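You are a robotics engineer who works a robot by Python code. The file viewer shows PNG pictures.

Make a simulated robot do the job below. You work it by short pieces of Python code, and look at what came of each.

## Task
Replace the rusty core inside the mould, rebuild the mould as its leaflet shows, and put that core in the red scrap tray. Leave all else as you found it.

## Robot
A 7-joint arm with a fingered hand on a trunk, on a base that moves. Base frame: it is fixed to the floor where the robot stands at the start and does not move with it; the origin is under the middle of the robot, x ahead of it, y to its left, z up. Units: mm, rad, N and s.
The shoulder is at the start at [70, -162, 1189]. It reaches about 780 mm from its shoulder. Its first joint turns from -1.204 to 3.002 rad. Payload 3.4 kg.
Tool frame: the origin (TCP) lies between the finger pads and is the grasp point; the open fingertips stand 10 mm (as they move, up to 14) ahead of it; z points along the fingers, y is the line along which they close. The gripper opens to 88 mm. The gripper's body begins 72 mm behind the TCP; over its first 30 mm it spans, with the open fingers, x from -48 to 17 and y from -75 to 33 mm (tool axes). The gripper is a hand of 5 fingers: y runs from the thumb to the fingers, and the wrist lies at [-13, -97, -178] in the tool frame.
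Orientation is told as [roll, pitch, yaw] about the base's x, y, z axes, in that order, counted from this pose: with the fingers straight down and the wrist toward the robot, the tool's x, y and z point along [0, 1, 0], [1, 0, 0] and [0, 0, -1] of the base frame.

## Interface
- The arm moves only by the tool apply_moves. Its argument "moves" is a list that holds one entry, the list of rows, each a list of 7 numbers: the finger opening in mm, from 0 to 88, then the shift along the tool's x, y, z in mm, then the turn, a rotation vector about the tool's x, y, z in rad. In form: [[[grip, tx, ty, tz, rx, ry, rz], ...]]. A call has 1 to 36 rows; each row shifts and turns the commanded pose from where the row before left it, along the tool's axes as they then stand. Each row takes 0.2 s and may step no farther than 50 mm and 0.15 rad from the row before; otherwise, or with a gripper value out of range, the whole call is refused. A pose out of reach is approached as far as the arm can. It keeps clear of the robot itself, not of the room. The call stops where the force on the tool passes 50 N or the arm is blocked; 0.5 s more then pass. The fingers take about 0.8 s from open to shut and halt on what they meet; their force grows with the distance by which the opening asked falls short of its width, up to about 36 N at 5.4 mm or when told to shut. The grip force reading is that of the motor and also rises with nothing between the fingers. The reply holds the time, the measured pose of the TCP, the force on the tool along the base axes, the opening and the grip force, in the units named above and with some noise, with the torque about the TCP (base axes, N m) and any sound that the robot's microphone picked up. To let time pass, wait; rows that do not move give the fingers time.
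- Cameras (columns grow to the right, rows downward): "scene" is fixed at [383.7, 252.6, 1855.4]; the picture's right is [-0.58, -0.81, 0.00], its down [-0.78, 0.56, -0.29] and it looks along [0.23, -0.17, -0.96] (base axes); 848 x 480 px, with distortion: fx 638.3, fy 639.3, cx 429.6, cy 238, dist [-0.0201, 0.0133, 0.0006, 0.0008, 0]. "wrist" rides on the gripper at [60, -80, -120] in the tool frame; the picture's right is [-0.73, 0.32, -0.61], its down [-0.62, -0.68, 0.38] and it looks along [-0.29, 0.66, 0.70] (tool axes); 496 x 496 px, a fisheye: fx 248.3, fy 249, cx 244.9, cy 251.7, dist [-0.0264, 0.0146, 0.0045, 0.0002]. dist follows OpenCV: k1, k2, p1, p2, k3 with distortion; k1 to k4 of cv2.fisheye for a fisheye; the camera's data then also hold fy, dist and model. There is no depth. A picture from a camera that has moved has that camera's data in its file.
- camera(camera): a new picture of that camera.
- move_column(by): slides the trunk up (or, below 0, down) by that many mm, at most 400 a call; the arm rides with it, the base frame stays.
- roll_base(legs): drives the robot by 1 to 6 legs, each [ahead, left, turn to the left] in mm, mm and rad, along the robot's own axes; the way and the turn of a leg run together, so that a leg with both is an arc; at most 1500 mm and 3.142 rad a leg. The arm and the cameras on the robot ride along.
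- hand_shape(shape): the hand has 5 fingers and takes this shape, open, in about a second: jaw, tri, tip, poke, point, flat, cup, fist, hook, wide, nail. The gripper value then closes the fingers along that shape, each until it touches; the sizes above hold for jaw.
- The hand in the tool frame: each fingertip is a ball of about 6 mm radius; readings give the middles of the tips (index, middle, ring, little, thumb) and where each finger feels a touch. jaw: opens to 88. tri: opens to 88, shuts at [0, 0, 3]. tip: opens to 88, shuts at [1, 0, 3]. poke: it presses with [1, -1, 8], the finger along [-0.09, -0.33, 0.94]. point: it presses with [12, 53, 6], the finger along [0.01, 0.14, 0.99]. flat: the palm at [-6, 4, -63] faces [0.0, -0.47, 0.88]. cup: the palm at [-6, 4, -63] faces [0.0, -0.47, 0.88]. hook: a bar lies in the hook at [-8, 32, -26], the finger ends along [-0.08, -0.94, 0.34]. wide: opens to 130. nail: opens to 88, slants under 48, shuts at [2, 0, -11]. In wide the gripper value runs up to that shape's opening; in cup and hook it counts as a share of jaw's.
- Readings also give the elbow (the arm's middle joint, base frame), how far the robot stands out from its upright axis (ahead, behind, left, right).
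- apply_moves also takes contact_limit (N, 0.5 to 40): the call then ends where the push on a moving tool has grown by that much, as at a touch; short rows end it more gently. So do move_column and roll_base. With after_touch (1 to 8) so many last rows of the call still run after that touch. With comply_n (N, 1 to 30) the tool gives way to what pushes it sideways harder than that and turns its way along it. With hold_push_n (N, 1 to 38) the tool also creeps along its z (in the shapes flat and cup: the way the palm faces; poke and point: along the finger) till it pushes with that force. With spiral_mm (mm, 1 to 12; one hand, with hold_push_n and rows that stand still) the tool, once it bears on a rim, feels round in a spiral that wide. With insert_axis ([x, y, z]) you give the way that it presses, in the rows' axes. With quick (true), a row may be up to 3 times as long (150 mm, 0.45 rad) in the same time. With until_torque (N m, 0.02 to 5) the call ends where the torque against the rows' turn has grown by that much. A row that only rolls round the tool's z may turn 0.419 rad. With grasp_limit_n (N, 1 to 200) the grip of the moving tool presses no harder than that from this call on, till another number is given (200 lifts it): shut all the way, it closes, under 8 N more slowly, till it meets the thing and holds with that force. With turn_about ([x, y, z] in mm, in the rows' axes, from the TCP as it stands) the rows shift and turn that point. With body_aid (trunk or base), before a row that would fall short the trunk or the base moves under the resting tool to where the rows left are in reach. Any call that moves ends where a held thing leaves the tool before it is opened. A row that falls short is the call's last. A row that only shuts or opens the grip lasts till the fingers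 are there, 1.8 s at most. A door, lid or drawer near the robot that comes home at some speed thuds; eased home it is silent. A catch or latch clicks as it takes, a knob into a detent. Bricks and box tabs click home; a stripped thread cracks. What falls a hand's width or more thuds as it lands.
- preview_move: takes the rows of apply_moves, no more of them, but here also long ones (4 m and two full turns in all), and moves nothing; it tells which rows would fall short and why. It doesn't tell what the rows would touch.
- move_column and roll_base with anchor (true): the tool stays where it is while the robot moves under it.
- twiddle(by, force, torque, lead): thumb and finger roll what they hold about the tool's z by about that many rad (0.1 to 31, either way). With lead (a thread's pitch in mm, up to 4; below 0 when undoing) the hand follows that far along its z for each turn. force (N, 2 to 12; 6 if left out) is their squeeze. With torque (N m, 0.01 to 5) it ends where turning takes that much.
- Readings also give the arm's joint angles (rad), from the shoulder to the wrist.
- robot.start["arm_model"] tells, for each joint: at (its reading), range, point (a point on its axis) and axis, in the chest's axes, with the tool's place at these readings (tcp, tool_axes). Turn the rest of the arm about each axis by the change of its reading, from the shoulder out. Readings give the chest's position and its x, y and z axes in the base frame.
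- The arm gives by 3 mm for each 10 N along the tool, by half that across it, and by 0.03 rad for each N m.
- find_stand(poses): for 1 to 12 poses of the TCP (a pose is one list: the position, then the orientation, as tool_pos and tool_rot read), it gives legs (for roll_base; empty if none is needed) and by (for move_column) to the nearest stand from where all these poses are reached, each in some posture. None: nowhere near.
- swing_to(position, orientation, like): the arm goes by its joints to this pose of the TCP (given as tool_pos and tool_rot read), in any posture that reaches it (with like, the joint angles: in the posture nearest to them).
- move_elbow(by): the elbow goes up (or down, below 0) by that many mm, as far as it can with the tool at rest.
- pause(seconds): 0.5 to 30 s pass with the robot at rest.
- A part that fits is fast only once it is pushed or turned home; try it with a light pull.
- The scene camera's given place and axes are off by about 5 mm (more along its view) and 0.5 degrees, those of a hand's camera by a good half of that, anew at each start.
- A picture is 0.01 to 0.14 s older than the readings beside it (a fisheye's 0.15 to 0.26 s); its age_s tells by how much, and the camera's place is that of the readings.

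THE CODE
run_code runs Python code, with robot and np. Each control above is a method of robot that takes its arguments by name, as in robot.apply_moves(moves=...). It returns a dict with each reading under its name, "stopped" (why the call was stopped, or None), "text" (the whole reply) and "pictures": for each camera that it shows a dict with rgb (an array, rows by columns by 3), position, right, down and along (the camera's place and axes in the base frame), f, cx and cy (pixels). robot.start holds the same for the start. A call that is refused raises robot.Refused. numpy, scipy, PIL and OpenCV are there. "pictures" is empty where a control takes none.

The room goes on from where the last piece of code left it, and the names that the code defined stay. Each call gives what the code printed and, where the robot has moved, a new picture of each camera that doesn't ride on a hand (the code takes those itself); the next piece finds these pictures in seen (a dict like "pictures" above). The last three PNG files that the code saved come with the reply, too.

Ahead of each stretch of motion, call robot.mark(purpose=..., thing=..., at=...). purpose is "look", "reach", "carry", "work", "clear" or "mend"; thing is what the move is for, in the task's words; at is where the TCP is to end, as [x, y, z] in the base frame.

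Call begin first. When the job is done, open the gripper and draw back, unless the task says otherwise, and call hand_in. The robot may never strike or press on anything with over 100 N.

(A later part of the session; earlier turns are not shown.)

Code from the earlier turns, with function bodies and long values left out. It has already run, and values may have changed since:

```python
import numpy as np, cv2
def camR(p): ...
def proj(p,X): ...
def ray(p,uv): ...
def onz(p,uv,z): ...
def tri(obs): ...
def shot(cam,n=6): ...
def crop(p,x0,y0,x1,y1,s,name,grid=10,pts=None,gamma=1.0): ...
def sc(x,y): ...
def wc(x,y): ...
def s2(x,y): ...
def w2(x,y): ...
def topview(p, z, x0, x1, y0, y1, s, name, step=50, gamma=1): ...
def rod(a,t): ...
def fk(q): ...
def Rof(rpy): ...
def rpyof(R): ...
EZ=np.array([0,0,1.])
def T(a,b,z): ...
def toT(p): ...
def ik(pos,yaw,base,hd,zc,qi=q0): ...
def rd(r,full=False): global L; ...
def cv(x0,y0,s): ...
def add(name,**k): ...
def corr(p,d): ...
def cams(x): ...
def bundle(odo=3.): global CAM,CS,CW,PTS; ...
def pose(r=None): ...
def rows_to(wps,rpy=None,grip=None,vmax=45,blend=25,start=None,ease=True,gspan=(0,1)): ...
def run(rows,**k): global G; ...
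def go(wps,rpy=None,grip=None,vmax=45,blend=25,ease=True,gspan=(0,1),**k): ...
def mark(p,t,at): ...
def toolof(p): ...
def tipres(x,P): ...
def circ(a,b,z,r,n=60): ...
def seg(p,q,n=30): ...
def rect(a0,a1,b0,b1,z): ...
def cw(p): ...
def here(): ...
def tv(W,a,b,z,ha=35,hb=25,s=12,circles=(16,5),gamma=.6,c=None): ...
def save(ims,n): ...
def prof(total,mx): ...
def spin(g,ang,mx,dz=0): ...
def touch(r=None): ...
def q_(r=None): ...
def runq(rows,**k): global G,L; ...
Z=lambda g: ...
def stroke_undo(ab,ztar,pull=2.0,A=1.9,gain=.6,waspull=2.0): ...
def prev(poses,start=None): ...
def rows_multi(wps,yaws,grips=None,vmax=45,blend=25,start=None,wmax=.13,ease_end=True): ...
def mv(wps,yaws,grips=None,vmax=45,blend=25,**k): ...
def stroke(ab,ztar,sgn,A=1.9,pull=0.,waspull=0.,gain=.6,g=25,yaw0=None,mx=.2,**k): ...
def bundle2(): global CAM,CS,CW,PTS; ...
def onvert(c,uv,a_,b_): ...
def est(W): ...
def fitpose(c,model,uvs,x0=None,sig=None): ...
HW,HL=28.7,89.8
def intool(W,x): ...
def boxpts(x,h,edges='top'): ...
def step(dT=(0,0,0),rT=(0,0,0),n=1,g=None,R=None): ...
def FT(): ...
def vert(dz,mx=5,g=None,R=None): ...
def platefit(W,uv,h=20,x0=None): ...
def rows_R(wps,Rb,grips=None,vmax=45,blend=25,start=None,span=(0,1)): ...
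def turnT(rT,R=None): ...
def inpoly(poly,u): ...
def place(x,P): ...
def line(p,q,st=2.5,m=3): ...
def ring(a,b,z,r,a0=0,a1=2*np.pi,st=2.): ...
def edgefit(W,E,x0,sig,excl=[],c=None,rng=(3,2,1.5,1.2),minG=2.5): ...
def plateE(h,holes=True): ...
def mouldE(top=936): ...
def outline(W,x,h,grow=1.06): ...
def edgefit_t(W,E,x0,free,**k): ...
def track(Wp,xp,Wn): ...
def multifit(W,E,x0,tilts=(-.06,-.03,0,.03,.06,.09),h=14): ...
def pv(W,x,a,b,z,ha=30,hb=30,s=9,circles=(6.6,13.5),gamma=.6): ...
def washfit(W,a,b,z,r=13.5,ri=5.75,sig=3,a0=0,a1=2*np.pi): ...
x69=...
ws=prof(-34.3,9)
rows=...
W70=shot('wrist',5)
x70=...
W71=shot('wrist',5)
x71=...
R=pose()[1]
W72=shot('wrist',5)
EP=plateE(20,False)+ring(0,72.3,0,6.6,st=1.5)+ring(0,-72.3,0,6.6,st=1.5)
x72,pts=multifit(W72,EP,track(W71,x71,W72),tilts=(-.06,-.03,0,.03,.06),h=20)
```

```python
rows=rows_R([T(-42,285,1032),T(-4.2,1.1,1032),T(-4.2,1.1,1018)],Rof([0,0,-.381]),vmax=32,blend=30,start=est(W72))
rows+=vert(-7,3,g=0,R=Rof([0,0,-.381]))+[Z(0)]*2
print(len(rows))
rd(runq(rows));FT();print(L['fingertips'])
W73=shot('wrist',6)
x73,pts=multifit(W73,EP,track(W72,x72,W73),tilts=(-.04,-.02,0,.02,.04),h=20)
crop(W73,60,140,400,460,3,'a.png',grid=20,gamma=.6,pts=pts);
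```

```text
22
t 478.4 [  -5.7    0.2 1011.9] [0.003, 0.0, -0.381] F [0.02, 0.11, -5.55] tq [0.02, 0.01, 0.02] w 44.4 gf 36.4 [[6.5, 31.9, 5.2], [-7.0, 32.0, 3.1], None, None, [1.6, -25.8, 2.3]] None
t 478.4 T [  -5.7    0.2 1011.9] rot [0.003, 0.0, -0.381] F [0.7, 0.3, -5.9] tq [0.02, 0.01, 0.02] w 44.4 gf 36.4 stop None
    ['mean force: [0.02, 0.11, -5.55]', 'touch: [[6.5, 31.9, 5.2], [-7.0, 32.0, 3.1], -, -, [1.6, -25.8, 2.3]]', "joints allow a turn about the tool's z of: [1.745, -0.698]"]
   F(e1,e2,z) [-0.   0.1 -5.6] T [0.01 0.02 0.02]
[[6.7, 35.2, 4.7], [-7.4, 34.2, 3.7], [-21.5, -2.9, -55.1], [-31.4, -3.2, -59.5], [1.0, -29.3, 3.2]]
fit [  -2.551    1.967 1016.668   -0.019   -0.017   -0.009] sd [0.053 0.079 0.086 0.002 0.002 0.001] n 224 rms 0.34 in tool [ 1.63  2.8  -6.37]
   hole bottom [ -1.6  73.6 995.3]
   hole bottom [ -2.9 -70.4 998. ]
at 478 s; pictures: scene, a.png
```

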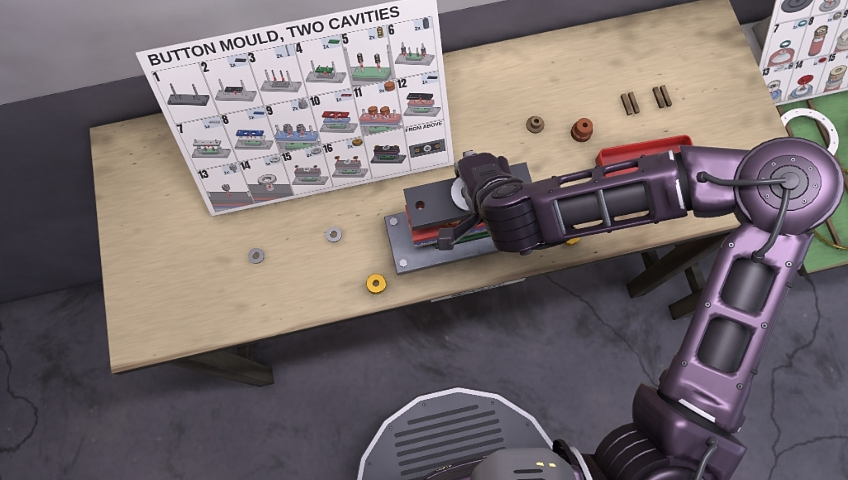

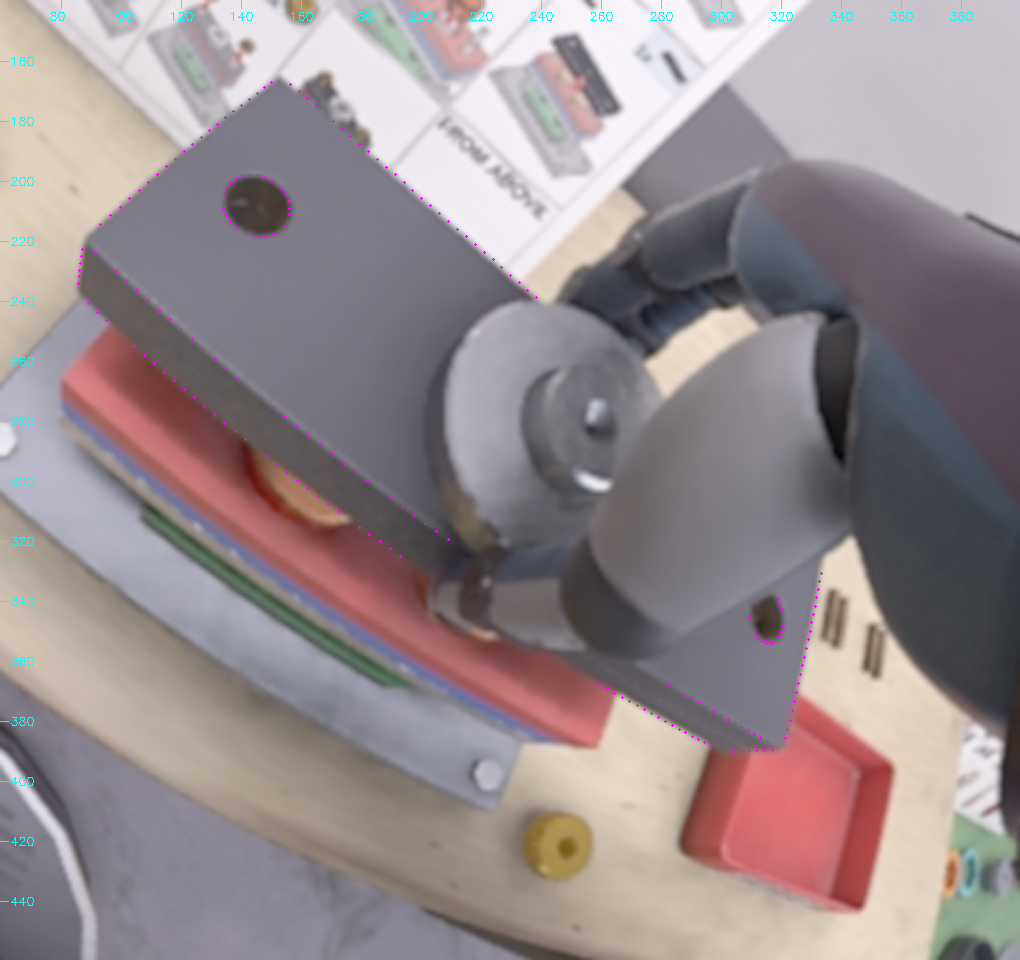

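```python
ER=line((-HW,HL,0),(-HW,-HL,0))+line((-HW,HL,0),(0,HL,0))+line((-HW,-HL,0),(5,-HL,0))+line((-HW,HL,-14),(-HW,-HL,-14))+line((-HW,HL,0),(-HW,HL,-26))+line((-HW,-HL,0),(-HW,-HL,-26))
def rel(W,x):
    xr,p=edgefit(W,ER,[-1.4,2.3,950,0,0,0],[3,3,.8,.004,.004,.01],excl=[outline(W,x,20)],rng=(2,1.5,1.2))
    for s in (72.3,-72.3):
        hb=toT(place(x,np.array([[0,s,-20.]]))[0]);st=toT(place(xr,np.array([[0,s,0.]]))[0])
        print('  hole bottom',hb.round(1),'stud',st.round(1),'need',(st-hb)[:2].round(1))
    return xr,p
xr,p2=rel(W73,x73)
crop(W73,60,200,340,420,4,'a.png',grid=20,gamma=.6,pts=p2);
print(toT(toolof(W73)[0]),rpyof(toolof(W73)[1]))
```

```text
fit [ -2.767   2.229 950.204  -0.001  -0.025  -0.001] sd [0.081 0.131 0.277 0.004 0.004 0.001] n 168 rms 0.13
  hole bottom [ -1.6  73.9 995.3] stud [ -2.7  74.5 950.2] need [-1.1  0.7]
  hole bottom [ -2.9 -70.7 998. ] stud [ -2.9 -70.1 950.2] need [0.  0.6]
[  -5.31789653    0.33244761 1010.28317202] [ 0.0051526  -0.0011332  -0.37975619]
at 478 s; pictures: a.png
```

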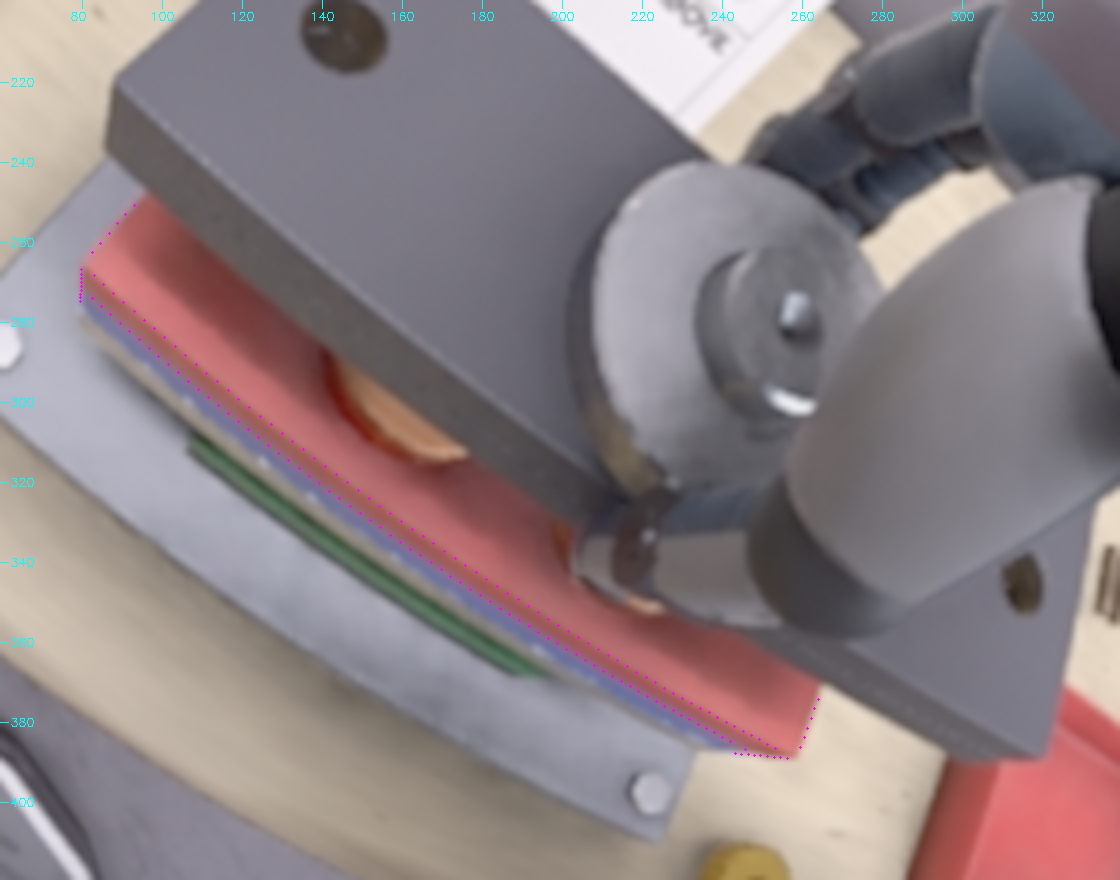

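```python
R=pose()[1]
mark('carry','top plate',T(-5,1,963))
rows=step((0,.5,-.5),(.014,.004,.008),n=2,g=0,R=R)
Rn=turnT((.014,.004,.008))
rows+=vert(-19,3,g=0,R=Rn)+[Z(0)]*2
rd(runq(rows,contact_limit=3));FT()
W74=shot('wrist',6)
x74,pts=multifit(W74,EP,track(W73,x73,W74),tilts=(-.04,-.02,0,.02,.04),h=20)
xr,p2=rel(W74,x74)
crop(W74,60,140,400,460,3,'a.png',grid=20,gamma=.6,pts=np.r_[pts,p2]);
```

```text
t 481.0 [ -3.9   0.5 992.9] [0.015, 0.001, -0.372] F [0.17, 0.14, -6.12] tq [-0.04, 0.04, 0.04] w 44.4 gf 35.9 [[6.4, 31.2, 5.0], [-6.5, 32.0, 2.8], None, None, [0.7, -26.4, 3.4]] None
t 481.0 T [ -3.9   0.5 992.9] rot [0.015, 0.001, -0.372] F [1.0, -0.1, -5.7] tq [-0.04, 0.04, 0.04] w 44.4 gf 35.9 stop None
    ['mean force: [0.17, 0.14, -6.12]', 'touch: [[6.4, 31.2, 5.0], [-6.5, 32.0, 2.8], -, -, [0.7, -26.4, 3.4]]', "joints allow a turn about the tool's z of: [1.92, -0.698]"]
   F(e1,e2,z) [ 0.1  0.2 -6.1] T [-0.05  0.02  0.04]
fit [ -2.13    3.402 997.702  -0.009  -0.011   0.006] sd [0.051 0.075 0.087 0.002 0.002 0.001] n 215 rms 0.35 in tool [ 1.41  2.63 -6.51]
   hole bottom [ -2.4  75.2 977. ]
   hole bottom [ -1.5 -68.8 978.4]
fit [ -2.634   2.298 950.395  -0.001  -0.017   0.001] sd [0.097 0.152 0.313 0.004 0.003 0.001] n 151 rms 0.15
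  hole bottom [ -2.4  75.5 977. ] stud [ -2.7  74.6 950.3] need [-0.4 -0.9]
  hole bottom [ -1.5 -69.1 978.4] stud [ -2.5 -70.  950.5] need [-1.1 -0.9]
at 481 s; pictures: scene, a.png
```

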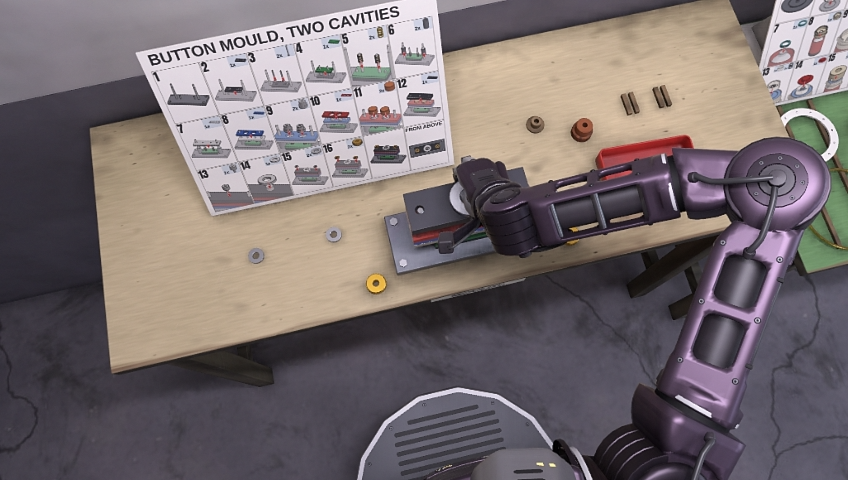

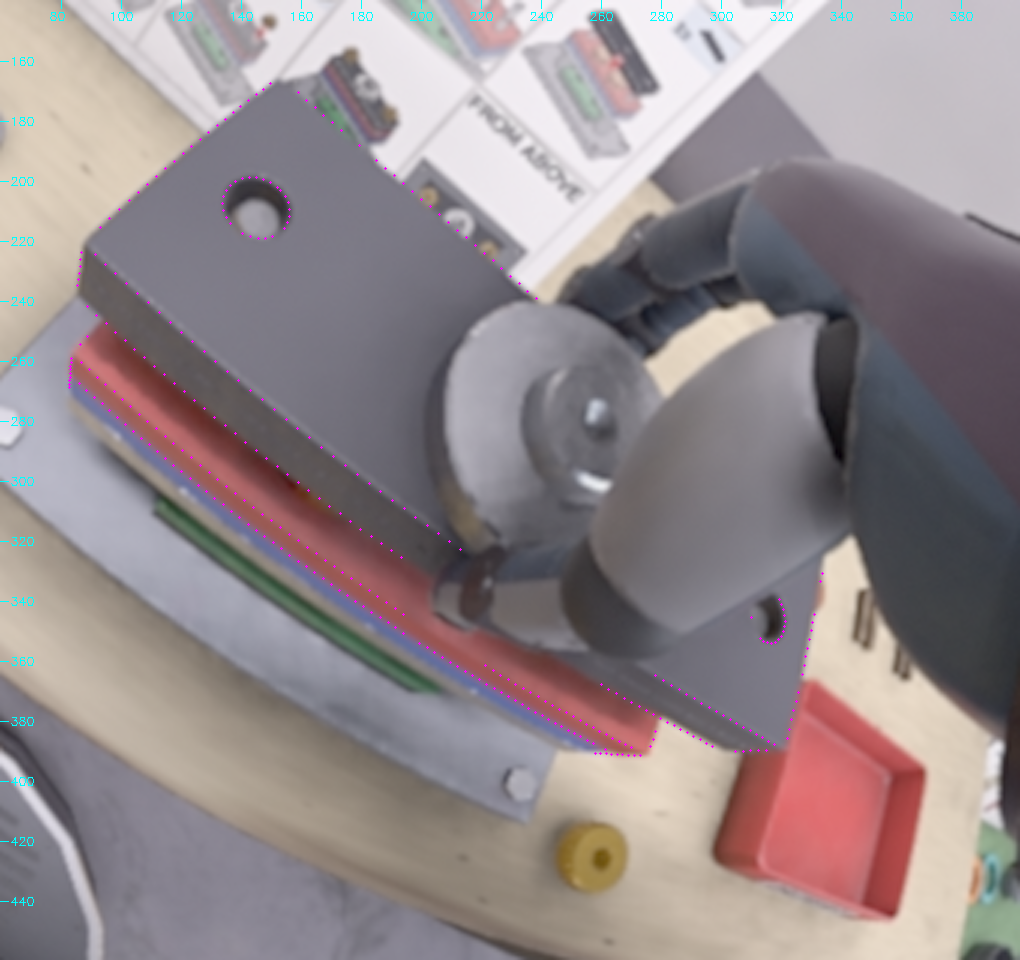

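```python
R=pose()[1]
rT=(.004,0,-.004)
rows=step((-.4,-.8,-2),rT,n=2,g=0,R=R)+vert(-29,2.8,g=0,R=turnT(rT))
rd(runq(rows,contact_limit=4));FT()
W75=shot('wrist',6)
x75,pts=multifit(W75,EP,track(W74,x74,W75),tilts=(-.04,-.02,0,.02,.04),h=20)
crop(W75,60,140,400,460,3,'a.png',grid=20,gamma=.6,pts=pts);
```

```text
t 484.6 [ -4.   -1.1 963.5] [0.018, 0.003, -0.377] F [0.5, -0.7, -4.5] tq [-0.02, -0.06, -0.02] w 44.7 gf 36.3 [[7.2, 32.2, 4.7], [-6.9, 32.3, 3.2], None, None, [0.9, -26.1, 3.2]] stopped in row 14: the force on the tool changed by as much as was asked; the commanded pose now lies on the row's line, as far along as the tool got
t 484.6 T [ -4.   -1.1 963.5] rot [0.018, 0.003, -0.377] F [0.5, -0.7, -4.5] tq [-0.02, -0.06, -0.02] w 44.7 gf 36.3 stop stopped in row 14: the force on the tool changed by as much as was asked; the commanded pose now lies on the row's line, as far along as the tool got
    ['touch: [[7.2, 32.2, 4.7], [-6.9, 32.3, 3.2], -, -, [0.9, -26.1, 3.2]]', "joints allow a turn about the tool's z of: [2.094, -0.873]", "stopped in row 14: the force on the tool changed by as much as was asked; the commanded pose now lies on the row's line, as far along as the tool got"]
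   F(e1,e2,z) [ 0.7 -0.5 -4.5] T [ 0.   -0.06 -0.02]
fit [ -2.782   2.212 969.789  -0.011  -0.02   -0.004] sd [0.054 0.086 0.09  0.002 0.002 0.001] n 187 rms 0.3 in tool [ 1.89  2.93 -6.16]
   hole bottom [ -2.1  74.  949. ]
   hole bottom [ -2.7 -70.  950.6]
at 485 s; pictures: scene, a.png
```

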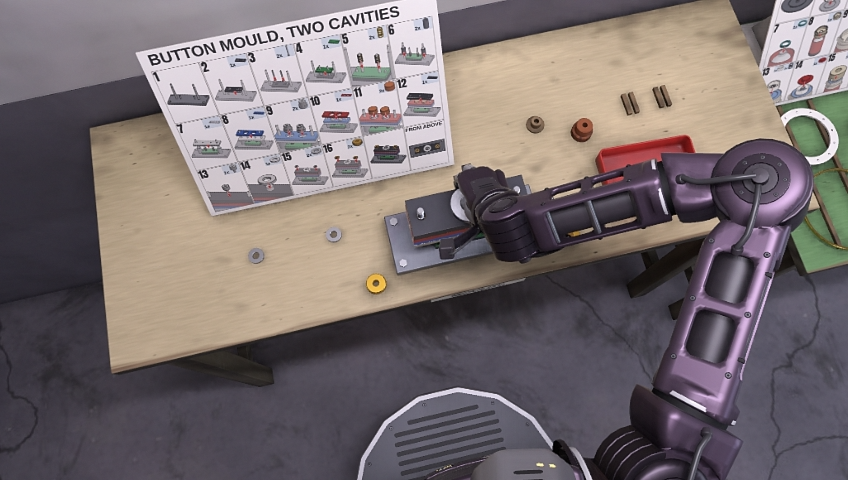

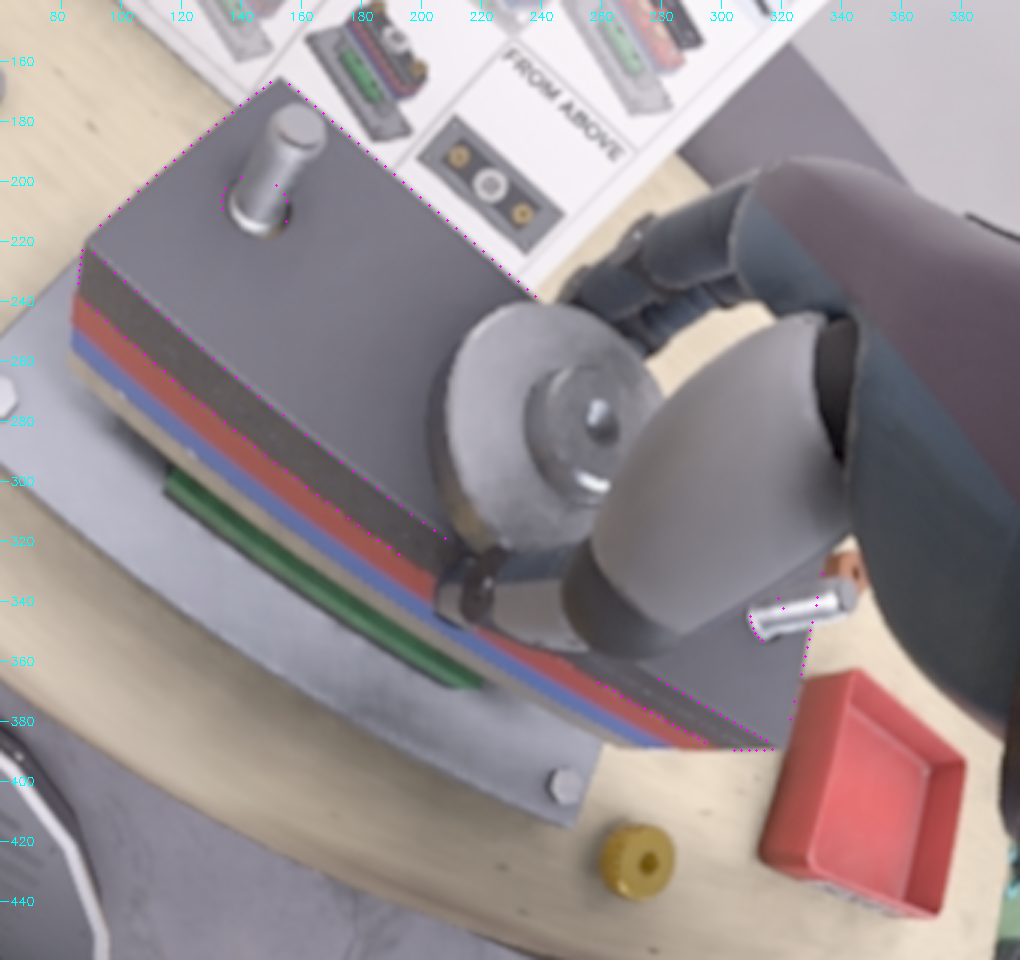

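```python
R=pose()[1]
mark('work','top plate',T(-4,-1,961))
rd(runq(vert(-2.5,1.3,g=0,R=R)+[Z(0)]));FT()
mark('clear','top plate',T(-4,-1,1020))
rd(runq([Z(44),Z(52),Z(56),Z(62),Z(72)]));FT()
W76=shot('wrist',6)
x76,pts=edgefit(W76,plateE(20,False),x75,[3,3,3,.03,.03,.03])
crop(W76,60,140,400,460,3,'a.png',grid=20,gamma=.6);
prev([(T(-4,-1,1025),-.38),(T(15,200,1025),-.2),(T(37,343,930),0.05),(T(37,343,835),0.05)])
```

```text
t 485.5 [ -4.2  -0.9 963.1] [0.018, 0.001, -0.379] F [0.8, -2.7, 0.6] tq [-0.03, 0.02, -0.02] w 44.5 gf 35.6 [[5.2, 32.3, 5.2], [-8.0, 32.4, 3.3], None, None, [1.1, -26.5, 3.0]] None
t 485.5 T [ -4.2  -0.9 963.1] rot [0.018, 0.001, -0.379] F [0.8, -2.7, 0.6] tq [-0.03, 0.02, -0.02] w 44.5 gf 35.6 stop None
    ['touch: [[5.2, 32.3, 5.2], [-8.0, 32.4, 3.3], -, -, [1.1, -26.5, 3.0]]', "joints allow a turn about the tool's z of: [2.094, -0.873]"]
   F(e1,e2,z) [ 1.8 -2.2  0.6] T [-0.04  0.01 -0.02]
t 489.2 [ -4.7   0.8 963.4] [0.018, 0.003, -0.377] F [-0.53, 0.19, -0.44] tq [-0.02, -0.02, -0.01] w 71.6 gf 0.1 None None
t 489.2 T [ -4.7   0.8 963.4] rot [0.018, 0.003, -0.377] F [0.6, 0.3, -0.2] tq [-0.02, -0.02, -0.01] w 71.6 gf 0.1 stop None
    ['mean force: [-0.53, 0.19, -0.44]', "joints allow a turn about the tool's z of: [2.094, -0.873]"]
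   F(e1,e2,z) [-0.6 -0.  -0.4] T [-0.01 -0.03 -0.01]
fit [ -1.198   1.683 969.796  -0.013  -0.022  -0.008] sd [0.057 0.093 0.097 0.002 0.002 0.001] n 173 rms 0.31
every row is in reach
at 489 s; pictures: scene, a.png
```

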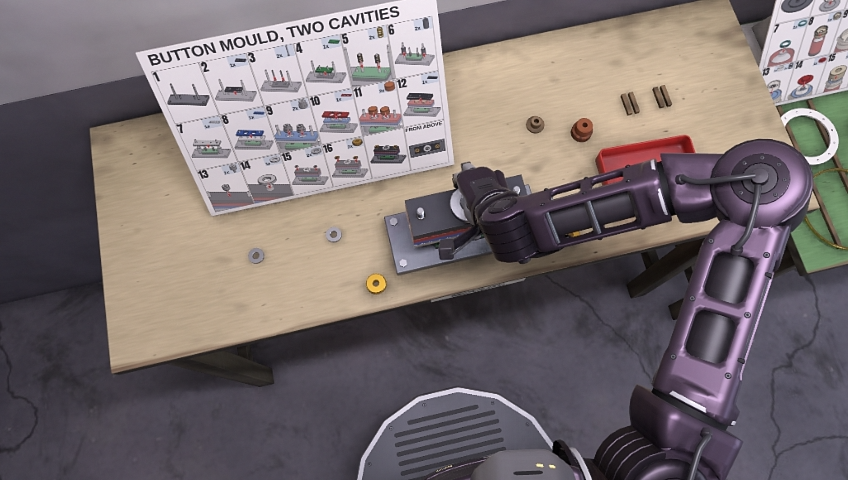

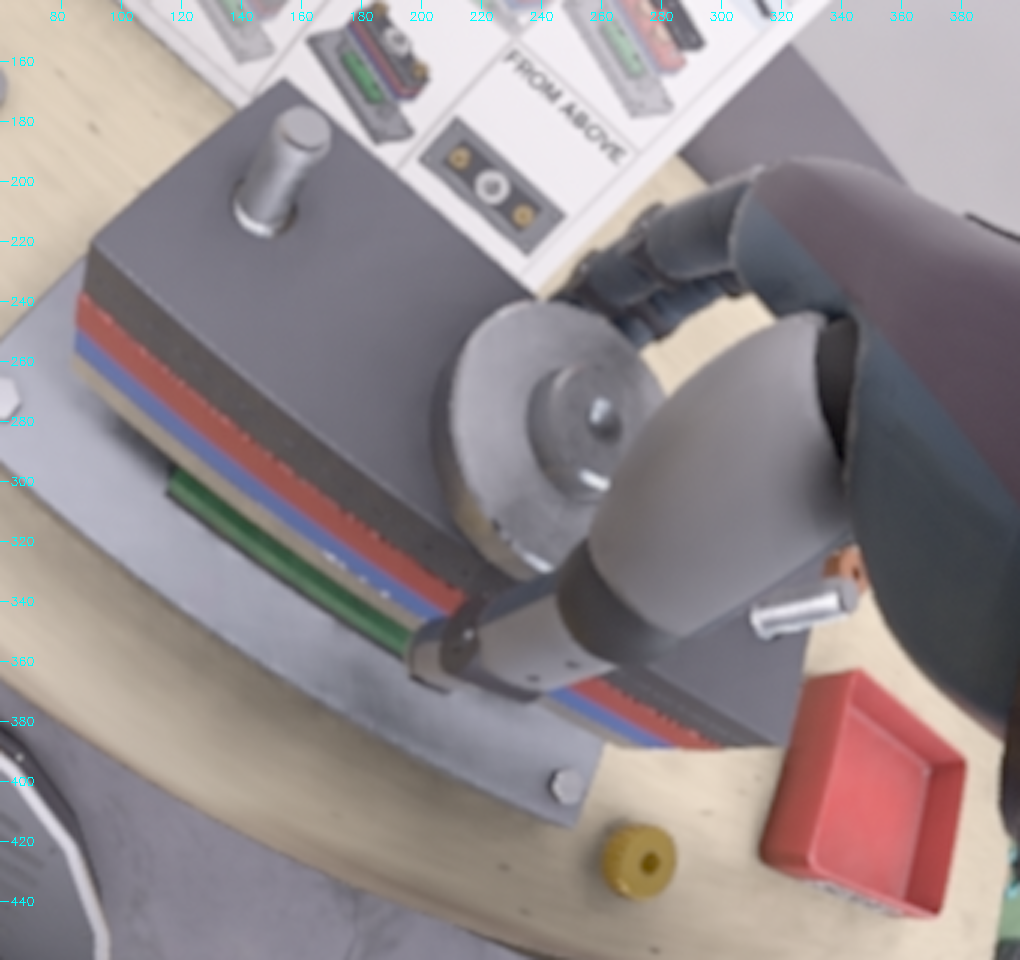

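```python
prev([(T(-4,-1,1025),-.38),(T(15,200,1025),-.2),(T(36,343,930),-0.05),(T(36,343,834),-0.05)])
mark('reach','left washer',T(36,343,836))
p=pose()[0]
rows=rows_R([p+EZ*62,T(15,170,1025),T(36.5,342.8,930),T(36.5,342.8,880)],Rof([0,0,-.05]),grips=[76,76,76,76],vmax=45,blend=30,span=(.15,.85))
rd(runq(rows))
rd(robot.hand_shape(shape='nail'));G=88
R=pose()[1]
ws=prof(-28,9);rows=[]
for i,w in enumerate(ws): rows+=step((0,0,-28*w),g=float(np.interp(i,[0,len(ws)-2],[55,38])),R=R)
rd(runq(rows+[Z(38),Z(38)]))
W77=shot('wrist',5)
xw,pts=washfit(W77,36,344.3,846.5,r=13.2)
print(intool(W77,xw))
crop(W77,140,200,340,400,4,'a.png',grid=20,gamma=.8,pts=pts);
```

```text
every row is in reach

t 492.9 [ 36.6 343.6 877.3] [-0.006, -0.002, -0.05] F [-0.4, -0.5, 0.7] tq [-0.01, 0.02, -0.01] w 75.4 gf 0.1 None None
t 492.9 T [ 36.6 343.6 877.3] rot [-0.006, -0.002, -0.05] F [-0.4, -0.5, 0.7] tq [-0.01, 0.02, -0.01] w 75.4 gf 0.1 stop None
    ["joints allow a turn about the tool's z of: [0.175, -0.698]"]
t 493.8 T [ 36.5 343.8 877. ] rot [-0.006, -0.002, -0.05] F [0.1, 0.0, 0.2] tq [0.02, -0.03, 0.01] w 82.9 gf 0.1 stop None
t 495.5 [ 37.9 341.5 850.5] [-0.006, -0.002, -0.05] F [0.2, 0.04, 0.02] tq [-0.03, 0.03, 0.02] w 37.9 gf 0.1 None None
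t 495.5 T [ 37.9 341.5 850.5] rot [-0.006, -0.002, -0.05] F [-0.4, -0.3, -0.3] tq [-0.03, 0.03, 0.02] w 37.9 gf 0.1 stop None
    ['mean force: [0.2, 0.04, 0.02]', "joints allow a turn about the tool's z of: [0.175, -0.698]"]
fit [ 34.051 346.144 846.5     0.      0.     -0.   ] sd [0.062 0.08  0.01  0.    0.    0.   ] n 49 rms 0.39
[ 4.2  -1.18  2.94]
at 496 s; pictures: scene, a.png
```

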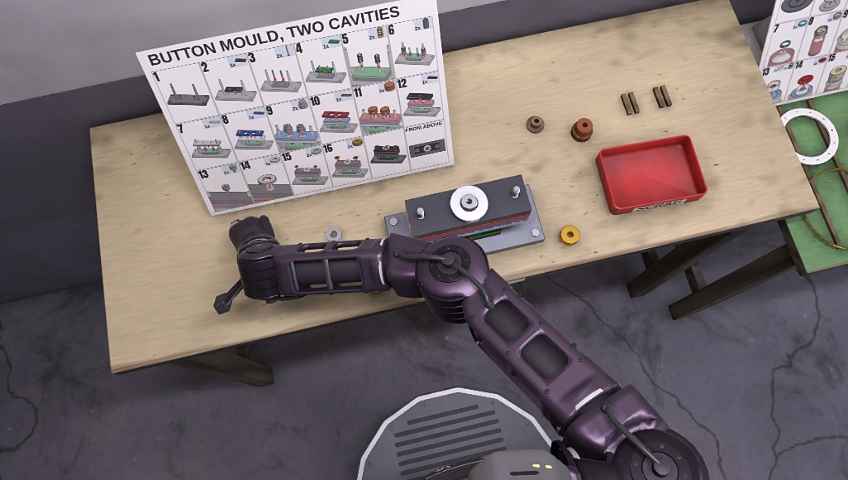

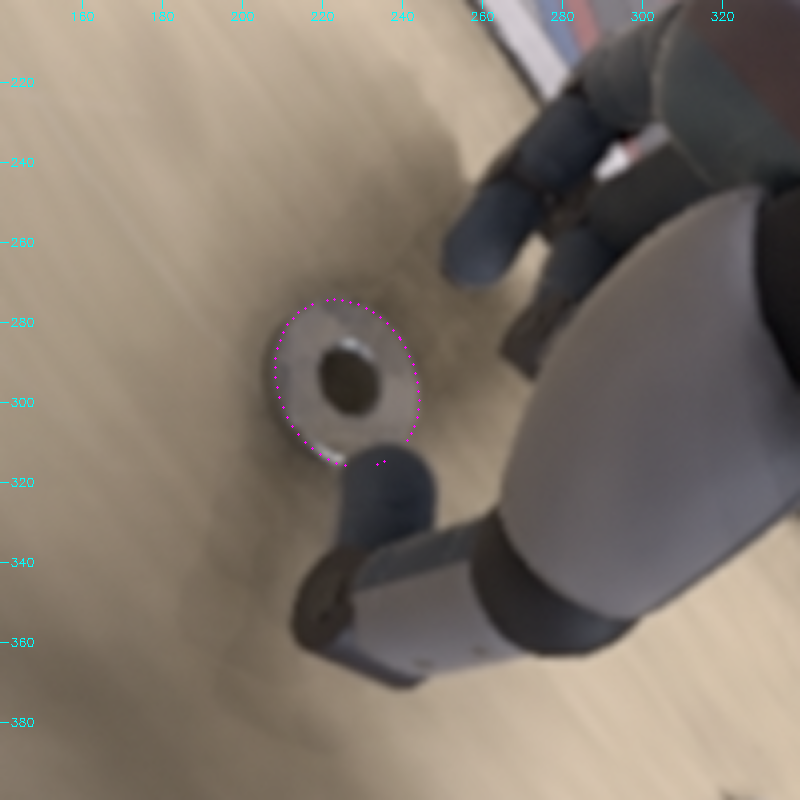

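```python
def nailpick(dx,dy,dz,lift=14):
    rd(runq([[38,dx*.7,dy*.7,dz*.5,0,0,0],[38,dx*.3,dy*.3,dz*.35,0,0,0],[38,0,0,dz*.15,0,0,0]]))
    rd(runq([Z(38)]*3,hold_push_n=3))
    rd(runq([Z(0),Z(0)],hold_push_n=3,grasp_limit_n=5))
    rd(runq(step((0,0,lift),n=2,g=0)+[Z(0)]));print(L['fingertips'])
nailpick(2.8,-.7,13)
W78=shot('wrist',6)
crop(W78,180,230,300,350,7,'a.png',grid=10,gamma=.8);
```

```text
t 496.4 [ 34.7 343.7 835.2] [-0.006, -0.002, -0.05] F [1.2, -0.3, 0.0] tq [0.0, -0.03, 0.0] w 38.1 gf 0.1 None None
t 496.4 T [ 34.7 343.7 835.2] rot [-0.006, -0.002, -0.05] F [1.2, -0.3, 0.0] tq [0.0, -0.03, 0.0] w 38.1 gf 0.1 stop None
    ["joints allow a turn about the tool's z of: [0.0, -0.698]"]
t 497.3 [ 35.9 343.5 833.9] [-0.004, -0.004, -0.05] F [0.2, -0.34, 1.95] tq [0.0, -0.06, -0.03] w 38.8 gf 0.0 [[4.1, 23.5, -4.8], None, None, None, [-2.2, -20.9, -4.7]] None
t 497.3 T [ 35.9 343.5 833.9] rot [-0.004, -0.004, -0.05] F [-0.3, -0.7, 3.7] tq [0.0, -0.06, -0.03] w 38.8 gf 0.0 stop None
    ['mean force: [0.2, -0.34, 1.95]', 'touch: [[4.1, 23.5, -4.8], -, -, -, [-2.2, -20.9, -4.7]]', "joints allow a turn about the tool's z of: [0.0, -0.698]"]
t 498.3 [ 35.9 343.1 833.6] [-0.004, -0.002, -0.05] F [1.42, -0.26, 3.32] tq [0.0, 0.0, 0.02] w 28.1 gf 0.1 [[5.6, 12.1, -4.8], None, None, None, [0.5, -23.7, -4.4]] None
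t 498.3 T [ 35.9 343.1 833.6] rot [-0.004, -0.002, -0.05] F [0.2, 0.5, 2.9] tq [0.0, 0.0, 0.02] w 28.1 gf 0.1 stop None
    ['mean force: [1.42, -0.26, 3.32]', 'touch: [[5.6, 12.1, -4.8], -, -, -, [0.5, -23.7, -4.4]]', "joints allow a turn about the tool's z of: [0.0, -0.698]"]
t 499.5 [ 35.1 344.4 848.8] [-0.004, 0.0, -0.05] F [-0.7, 1.0, 0.5] tq [0.01, -0.01, 0.03] w 5.7 gf 0.0 None None
t 499.5 T [ 35.1 344.4 848.8] rot [-0.004, 0.0, -0.05] F [-0.7, 1.0, 0.5] tq [0.01, -0.01, 0.03] w 5.7 gf 0.0 stop None
    ["joints allow a turn about the tool's z of: [0.0, -0.698]"]
[[3.3, 3.0, -11.4], [-6.8, -3.7, -40.4], [-21.5, -6.2, -47.3], [-29.8, -7.0, -52.1], [1.9, -15.3, -10.6]]
at 500 s; pictures: scene, a.png
```

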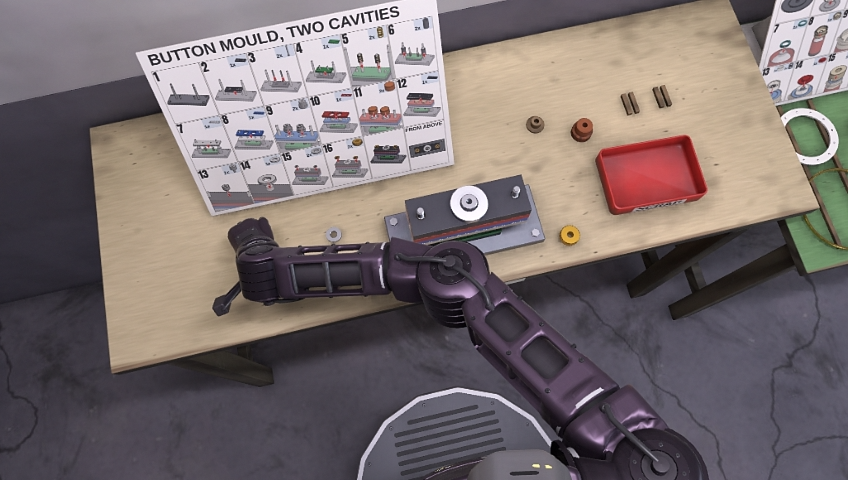

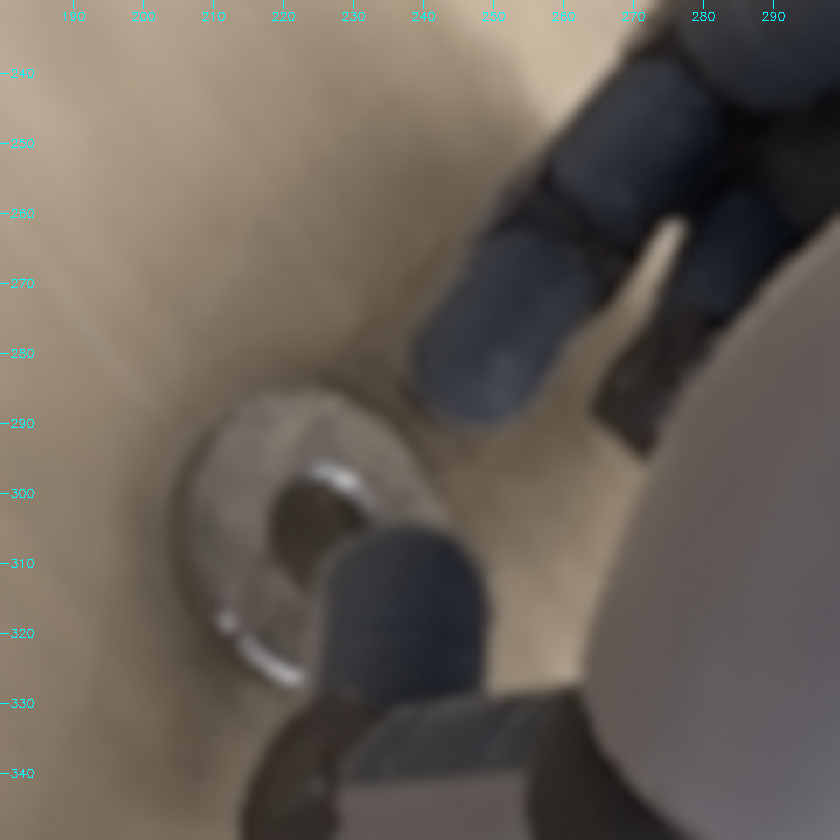

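```python
xw,pts=washfit(W78,29,341,846.5,r=13.2,sig=6)
d=intool(W78,xw);print(d)
crop(W78,180,230,300,350,7,'a.png',grid=10,gamma=.8,pts=pts);
```

```text
fit [ 25.311 342.677 846.5     0.      0.     -0.   ] sd [0.078 0.083 0.01  0.    0.    0.   ] n 34 rms 0.42
[ 2.47 -9.98  0.19]
at 500 s; pictures: a.png
```

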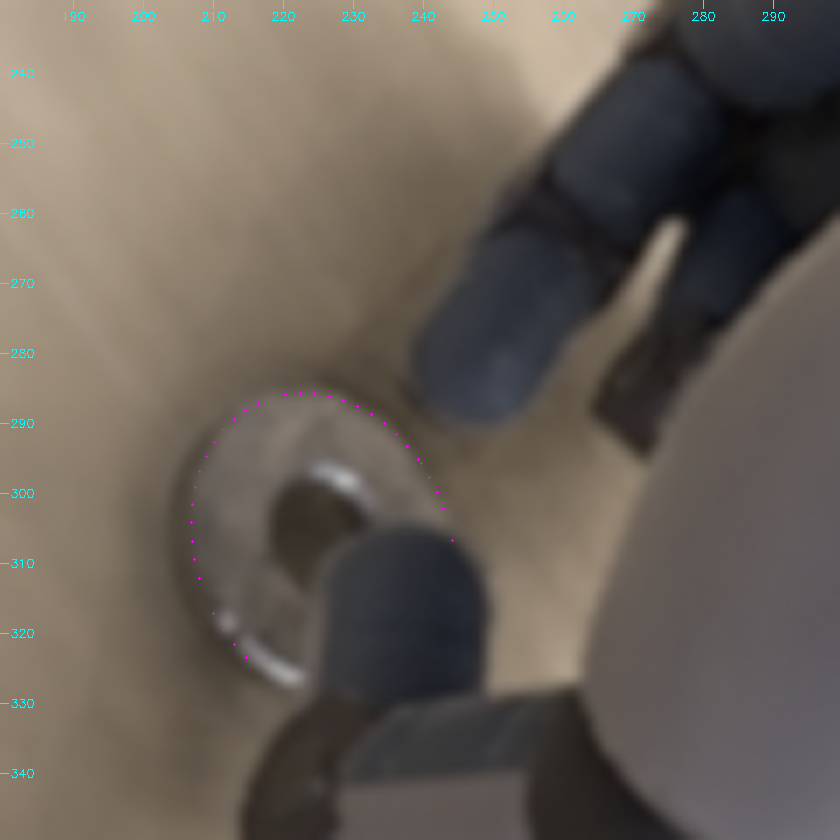

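```python
mark('mend','left washer',T(26,341,835))
z0=toT(pose()[0])[2]
rd(runq([[25,.3,-4,0,0,0,0],[38,.4,-4.5,1,0,0,0],[38,0,-.5,4,0,0,0],[38,0,0,4,0,0,0],[38,0,0,2.5,0,0,0],[38,0,0,z0-835.4-11.5,0,0,0],Z(38)]))
W79=shot('wrist',4)
xw,pts=washfit(W79,25.3,342.7,846.5,r=13.2,sig=6);print(intool(W79,xw))
crop(W79,180,230,300,350,7,'a.png',grid=10,gamma=.8,pts=pts);
```

```text
t 501.1 [ 25.4 340.8 836.2] [-0.004, -0.004, -0.05] F [0.1, -1.2, 2.4] tq [0.01, -0.06, 0.0] w 39.2 gf 0.1 [[4.2, 23.1, -4.3], None, None, None, None] None
t 501.1 T [ 25.4 340.8 836.2] rot [-0.004, -0.004, -0.05] F [0.1, -1.2, 2.4] tq [0.01, -0.06, 0.0] w 39.2 gf 0.1 stop None
    ['touch: [[4.2, 23.1, -4.3], -, -, -, -]', "joints allow a turn about the tool's z of: [0.175, -0.698]"]
fit [ 26.539 343.247 846.5     0.     -0.      0.   ] sd [0.066 0.075 0.01  0.    0.    0.   ] n 42 rms 0.32
[  0.68   1.09 -10.78]
at 501 s; pictures: scene, a.png
```

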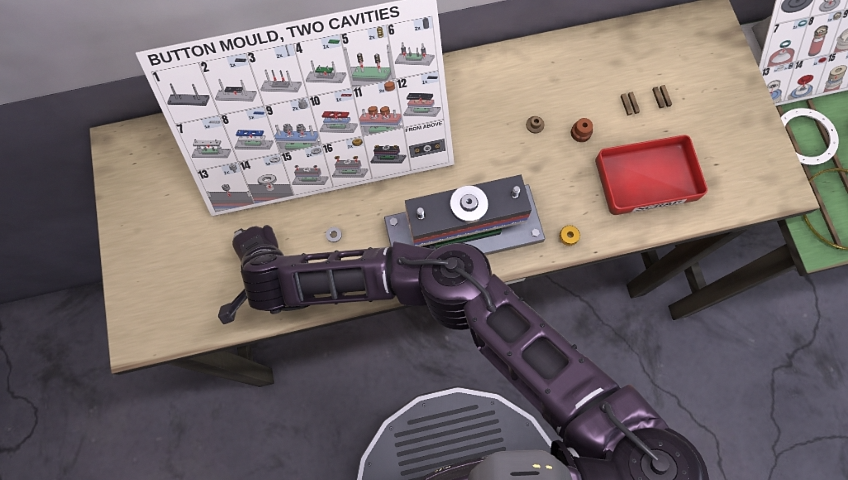

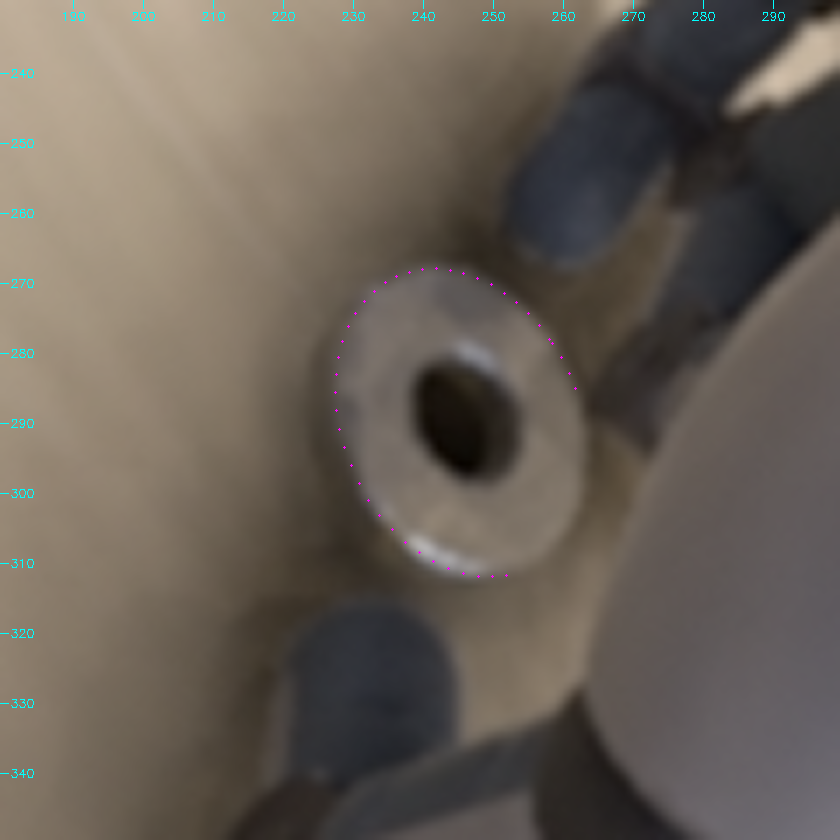

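```python
rd(runq([Z(0),Z(0),Z(0)],grasp_limit_n=6))
if L['gripper_force']<4: rd(runq([Z(0),Z(0),Z(0)]))
if L['gripper_force']>=4:
    mark('carry','left washer',T(-1,73,965))
    rd(runq(step((0,0,16),n=2,g=0)+[Z(0)]));print(L['fingertips'])
W80=shot('wrist',6)
crop(W80,180,230,300,350,7,'a.png',grid=10,gamma=.8);
```

```text
t 502.9 [ 23.9 343.1 835.1] [-0.004, -0.002, -0.05] F [0.46, -0.06, 1.94] tq [0.02, 0.01, 0.0] w 20.6 gf 6.2 [[0.4, 7.6, -7.1], None, None, None, [0.9, -18.0, -8.3]] None
t 502.9 T [ 23.9 343.1 835.1] rot [-0.004, -0.002, -0.05] F [-1.9, 0.3, 2.4] tq [0.02, 0.01, 0.0] w 20.6 gf 6.2 stop None
    ['mean force: [0.46, -0.06, 1.94]', 'touch: [[0.4, 7.6, -7.1], -, -, -, [0.9, -18.0, -8.3]]', "joints allow a turn about the tool's z of: [0.175, -0.698]"]
t 503.8 [ 27.1 342.4 849. ] [-0.006, -0.002, -0.05] F [0.0, -0.8, -0.7] tq [0.02, 0.01, 0.0] w 18.0 gf 5.7 [[0.3, 8.2, -6.0], None, None, None, [-0.3, -16.4, -4.8]] None
t 503.8 T [ 27.1 342.4 849. ] rot [-0.006, -0.002, -0.05] F [0.0, -0.8, -0.7] tq [0.02, 0.01, 0.0] w 18.0 gf 5.7 stop None
    ['touch: [[0.3, 8.2, -6.0], -, -, -, [-0.3, -16.4, -4.8]]', "joints allow a turn about the tool's z of: [0.175, -0.698]"]
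[[2.6, 10.5, -9.8], [-7.1, -2.6, -49.3], [-20.7, -6.3, -52.7], [-29.7, -6.4, -57.4], [1.2, -21.5, -11.1]]
at 504 s; pictures: scene, a.png
```

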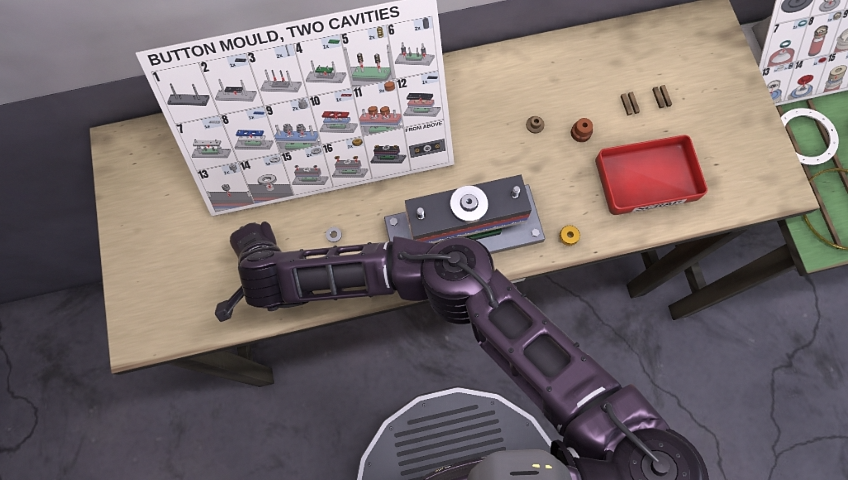

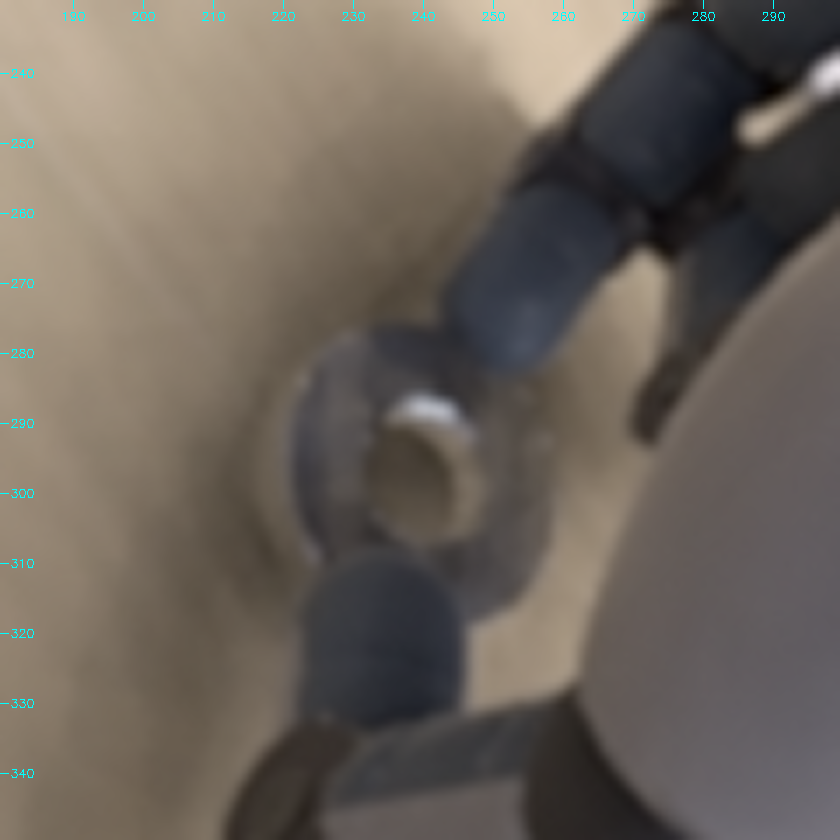

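```python
Rb=Rof([0,0,-.05])
rows=rows_R([T(25,320,960),T(10,170,1012),T(2.7,75.6,1012),T(2.7,75.6,1000)],Rb,vmax=35,blend=25)+vert(-6,3,g=0,R=Rb)+[Z(0)]*2
rd(runq(rows));print(L['fingertips'])
W81=shot('wrist',8)
crop(W81,170,230,290,350,7,'a.png',grid=10,gamma=.8,pts=proj(cw(W81),np.array(circ(-1.5,74.6,992.8,5,20)+circ(-1.5,74.6,970,6,20))));
crop(W81,100,180,400,440,3,'b.png',grid=20,gamma=.7);
```

```text
t 508.0 [  0.   74.1 994.2] [0.001, 0.001, -0.051] F [-0.11, -0.26, -0.12] tq [0.0, -0.02, 0.02] w 18.0 gf 5.8 [[-0.1, 7.8, -5.9], None, None, None, [0.1, -16.8, -4.9]] None
t 508.0 T [  0.   74.1 994.2] rot [0.001, 0.001, -0.051] F [0.0, 0.5, 0.0] tq [0.0, -0.02, 0.02] w 18.0 gf 5.8 stop None
    ['mean force: [-0.11, -0.26, -0.12]', 'touch: [[-0.1, 7.8, -5.9], -, -, -, [0.1, -16.8, -4.9]]', "joints allow a turn about the tool's z of: [2.094, -0.698]"]
[[2.6, 10.5, -9.8], [-7.4, -2.0, -49.7], [-21.1, -4.2, -54.9], [-31.4, -4.5, -59.6], [0.9, -21.0, -11.4]]
at 508 s; pictures: scene, a.png, b.png
```

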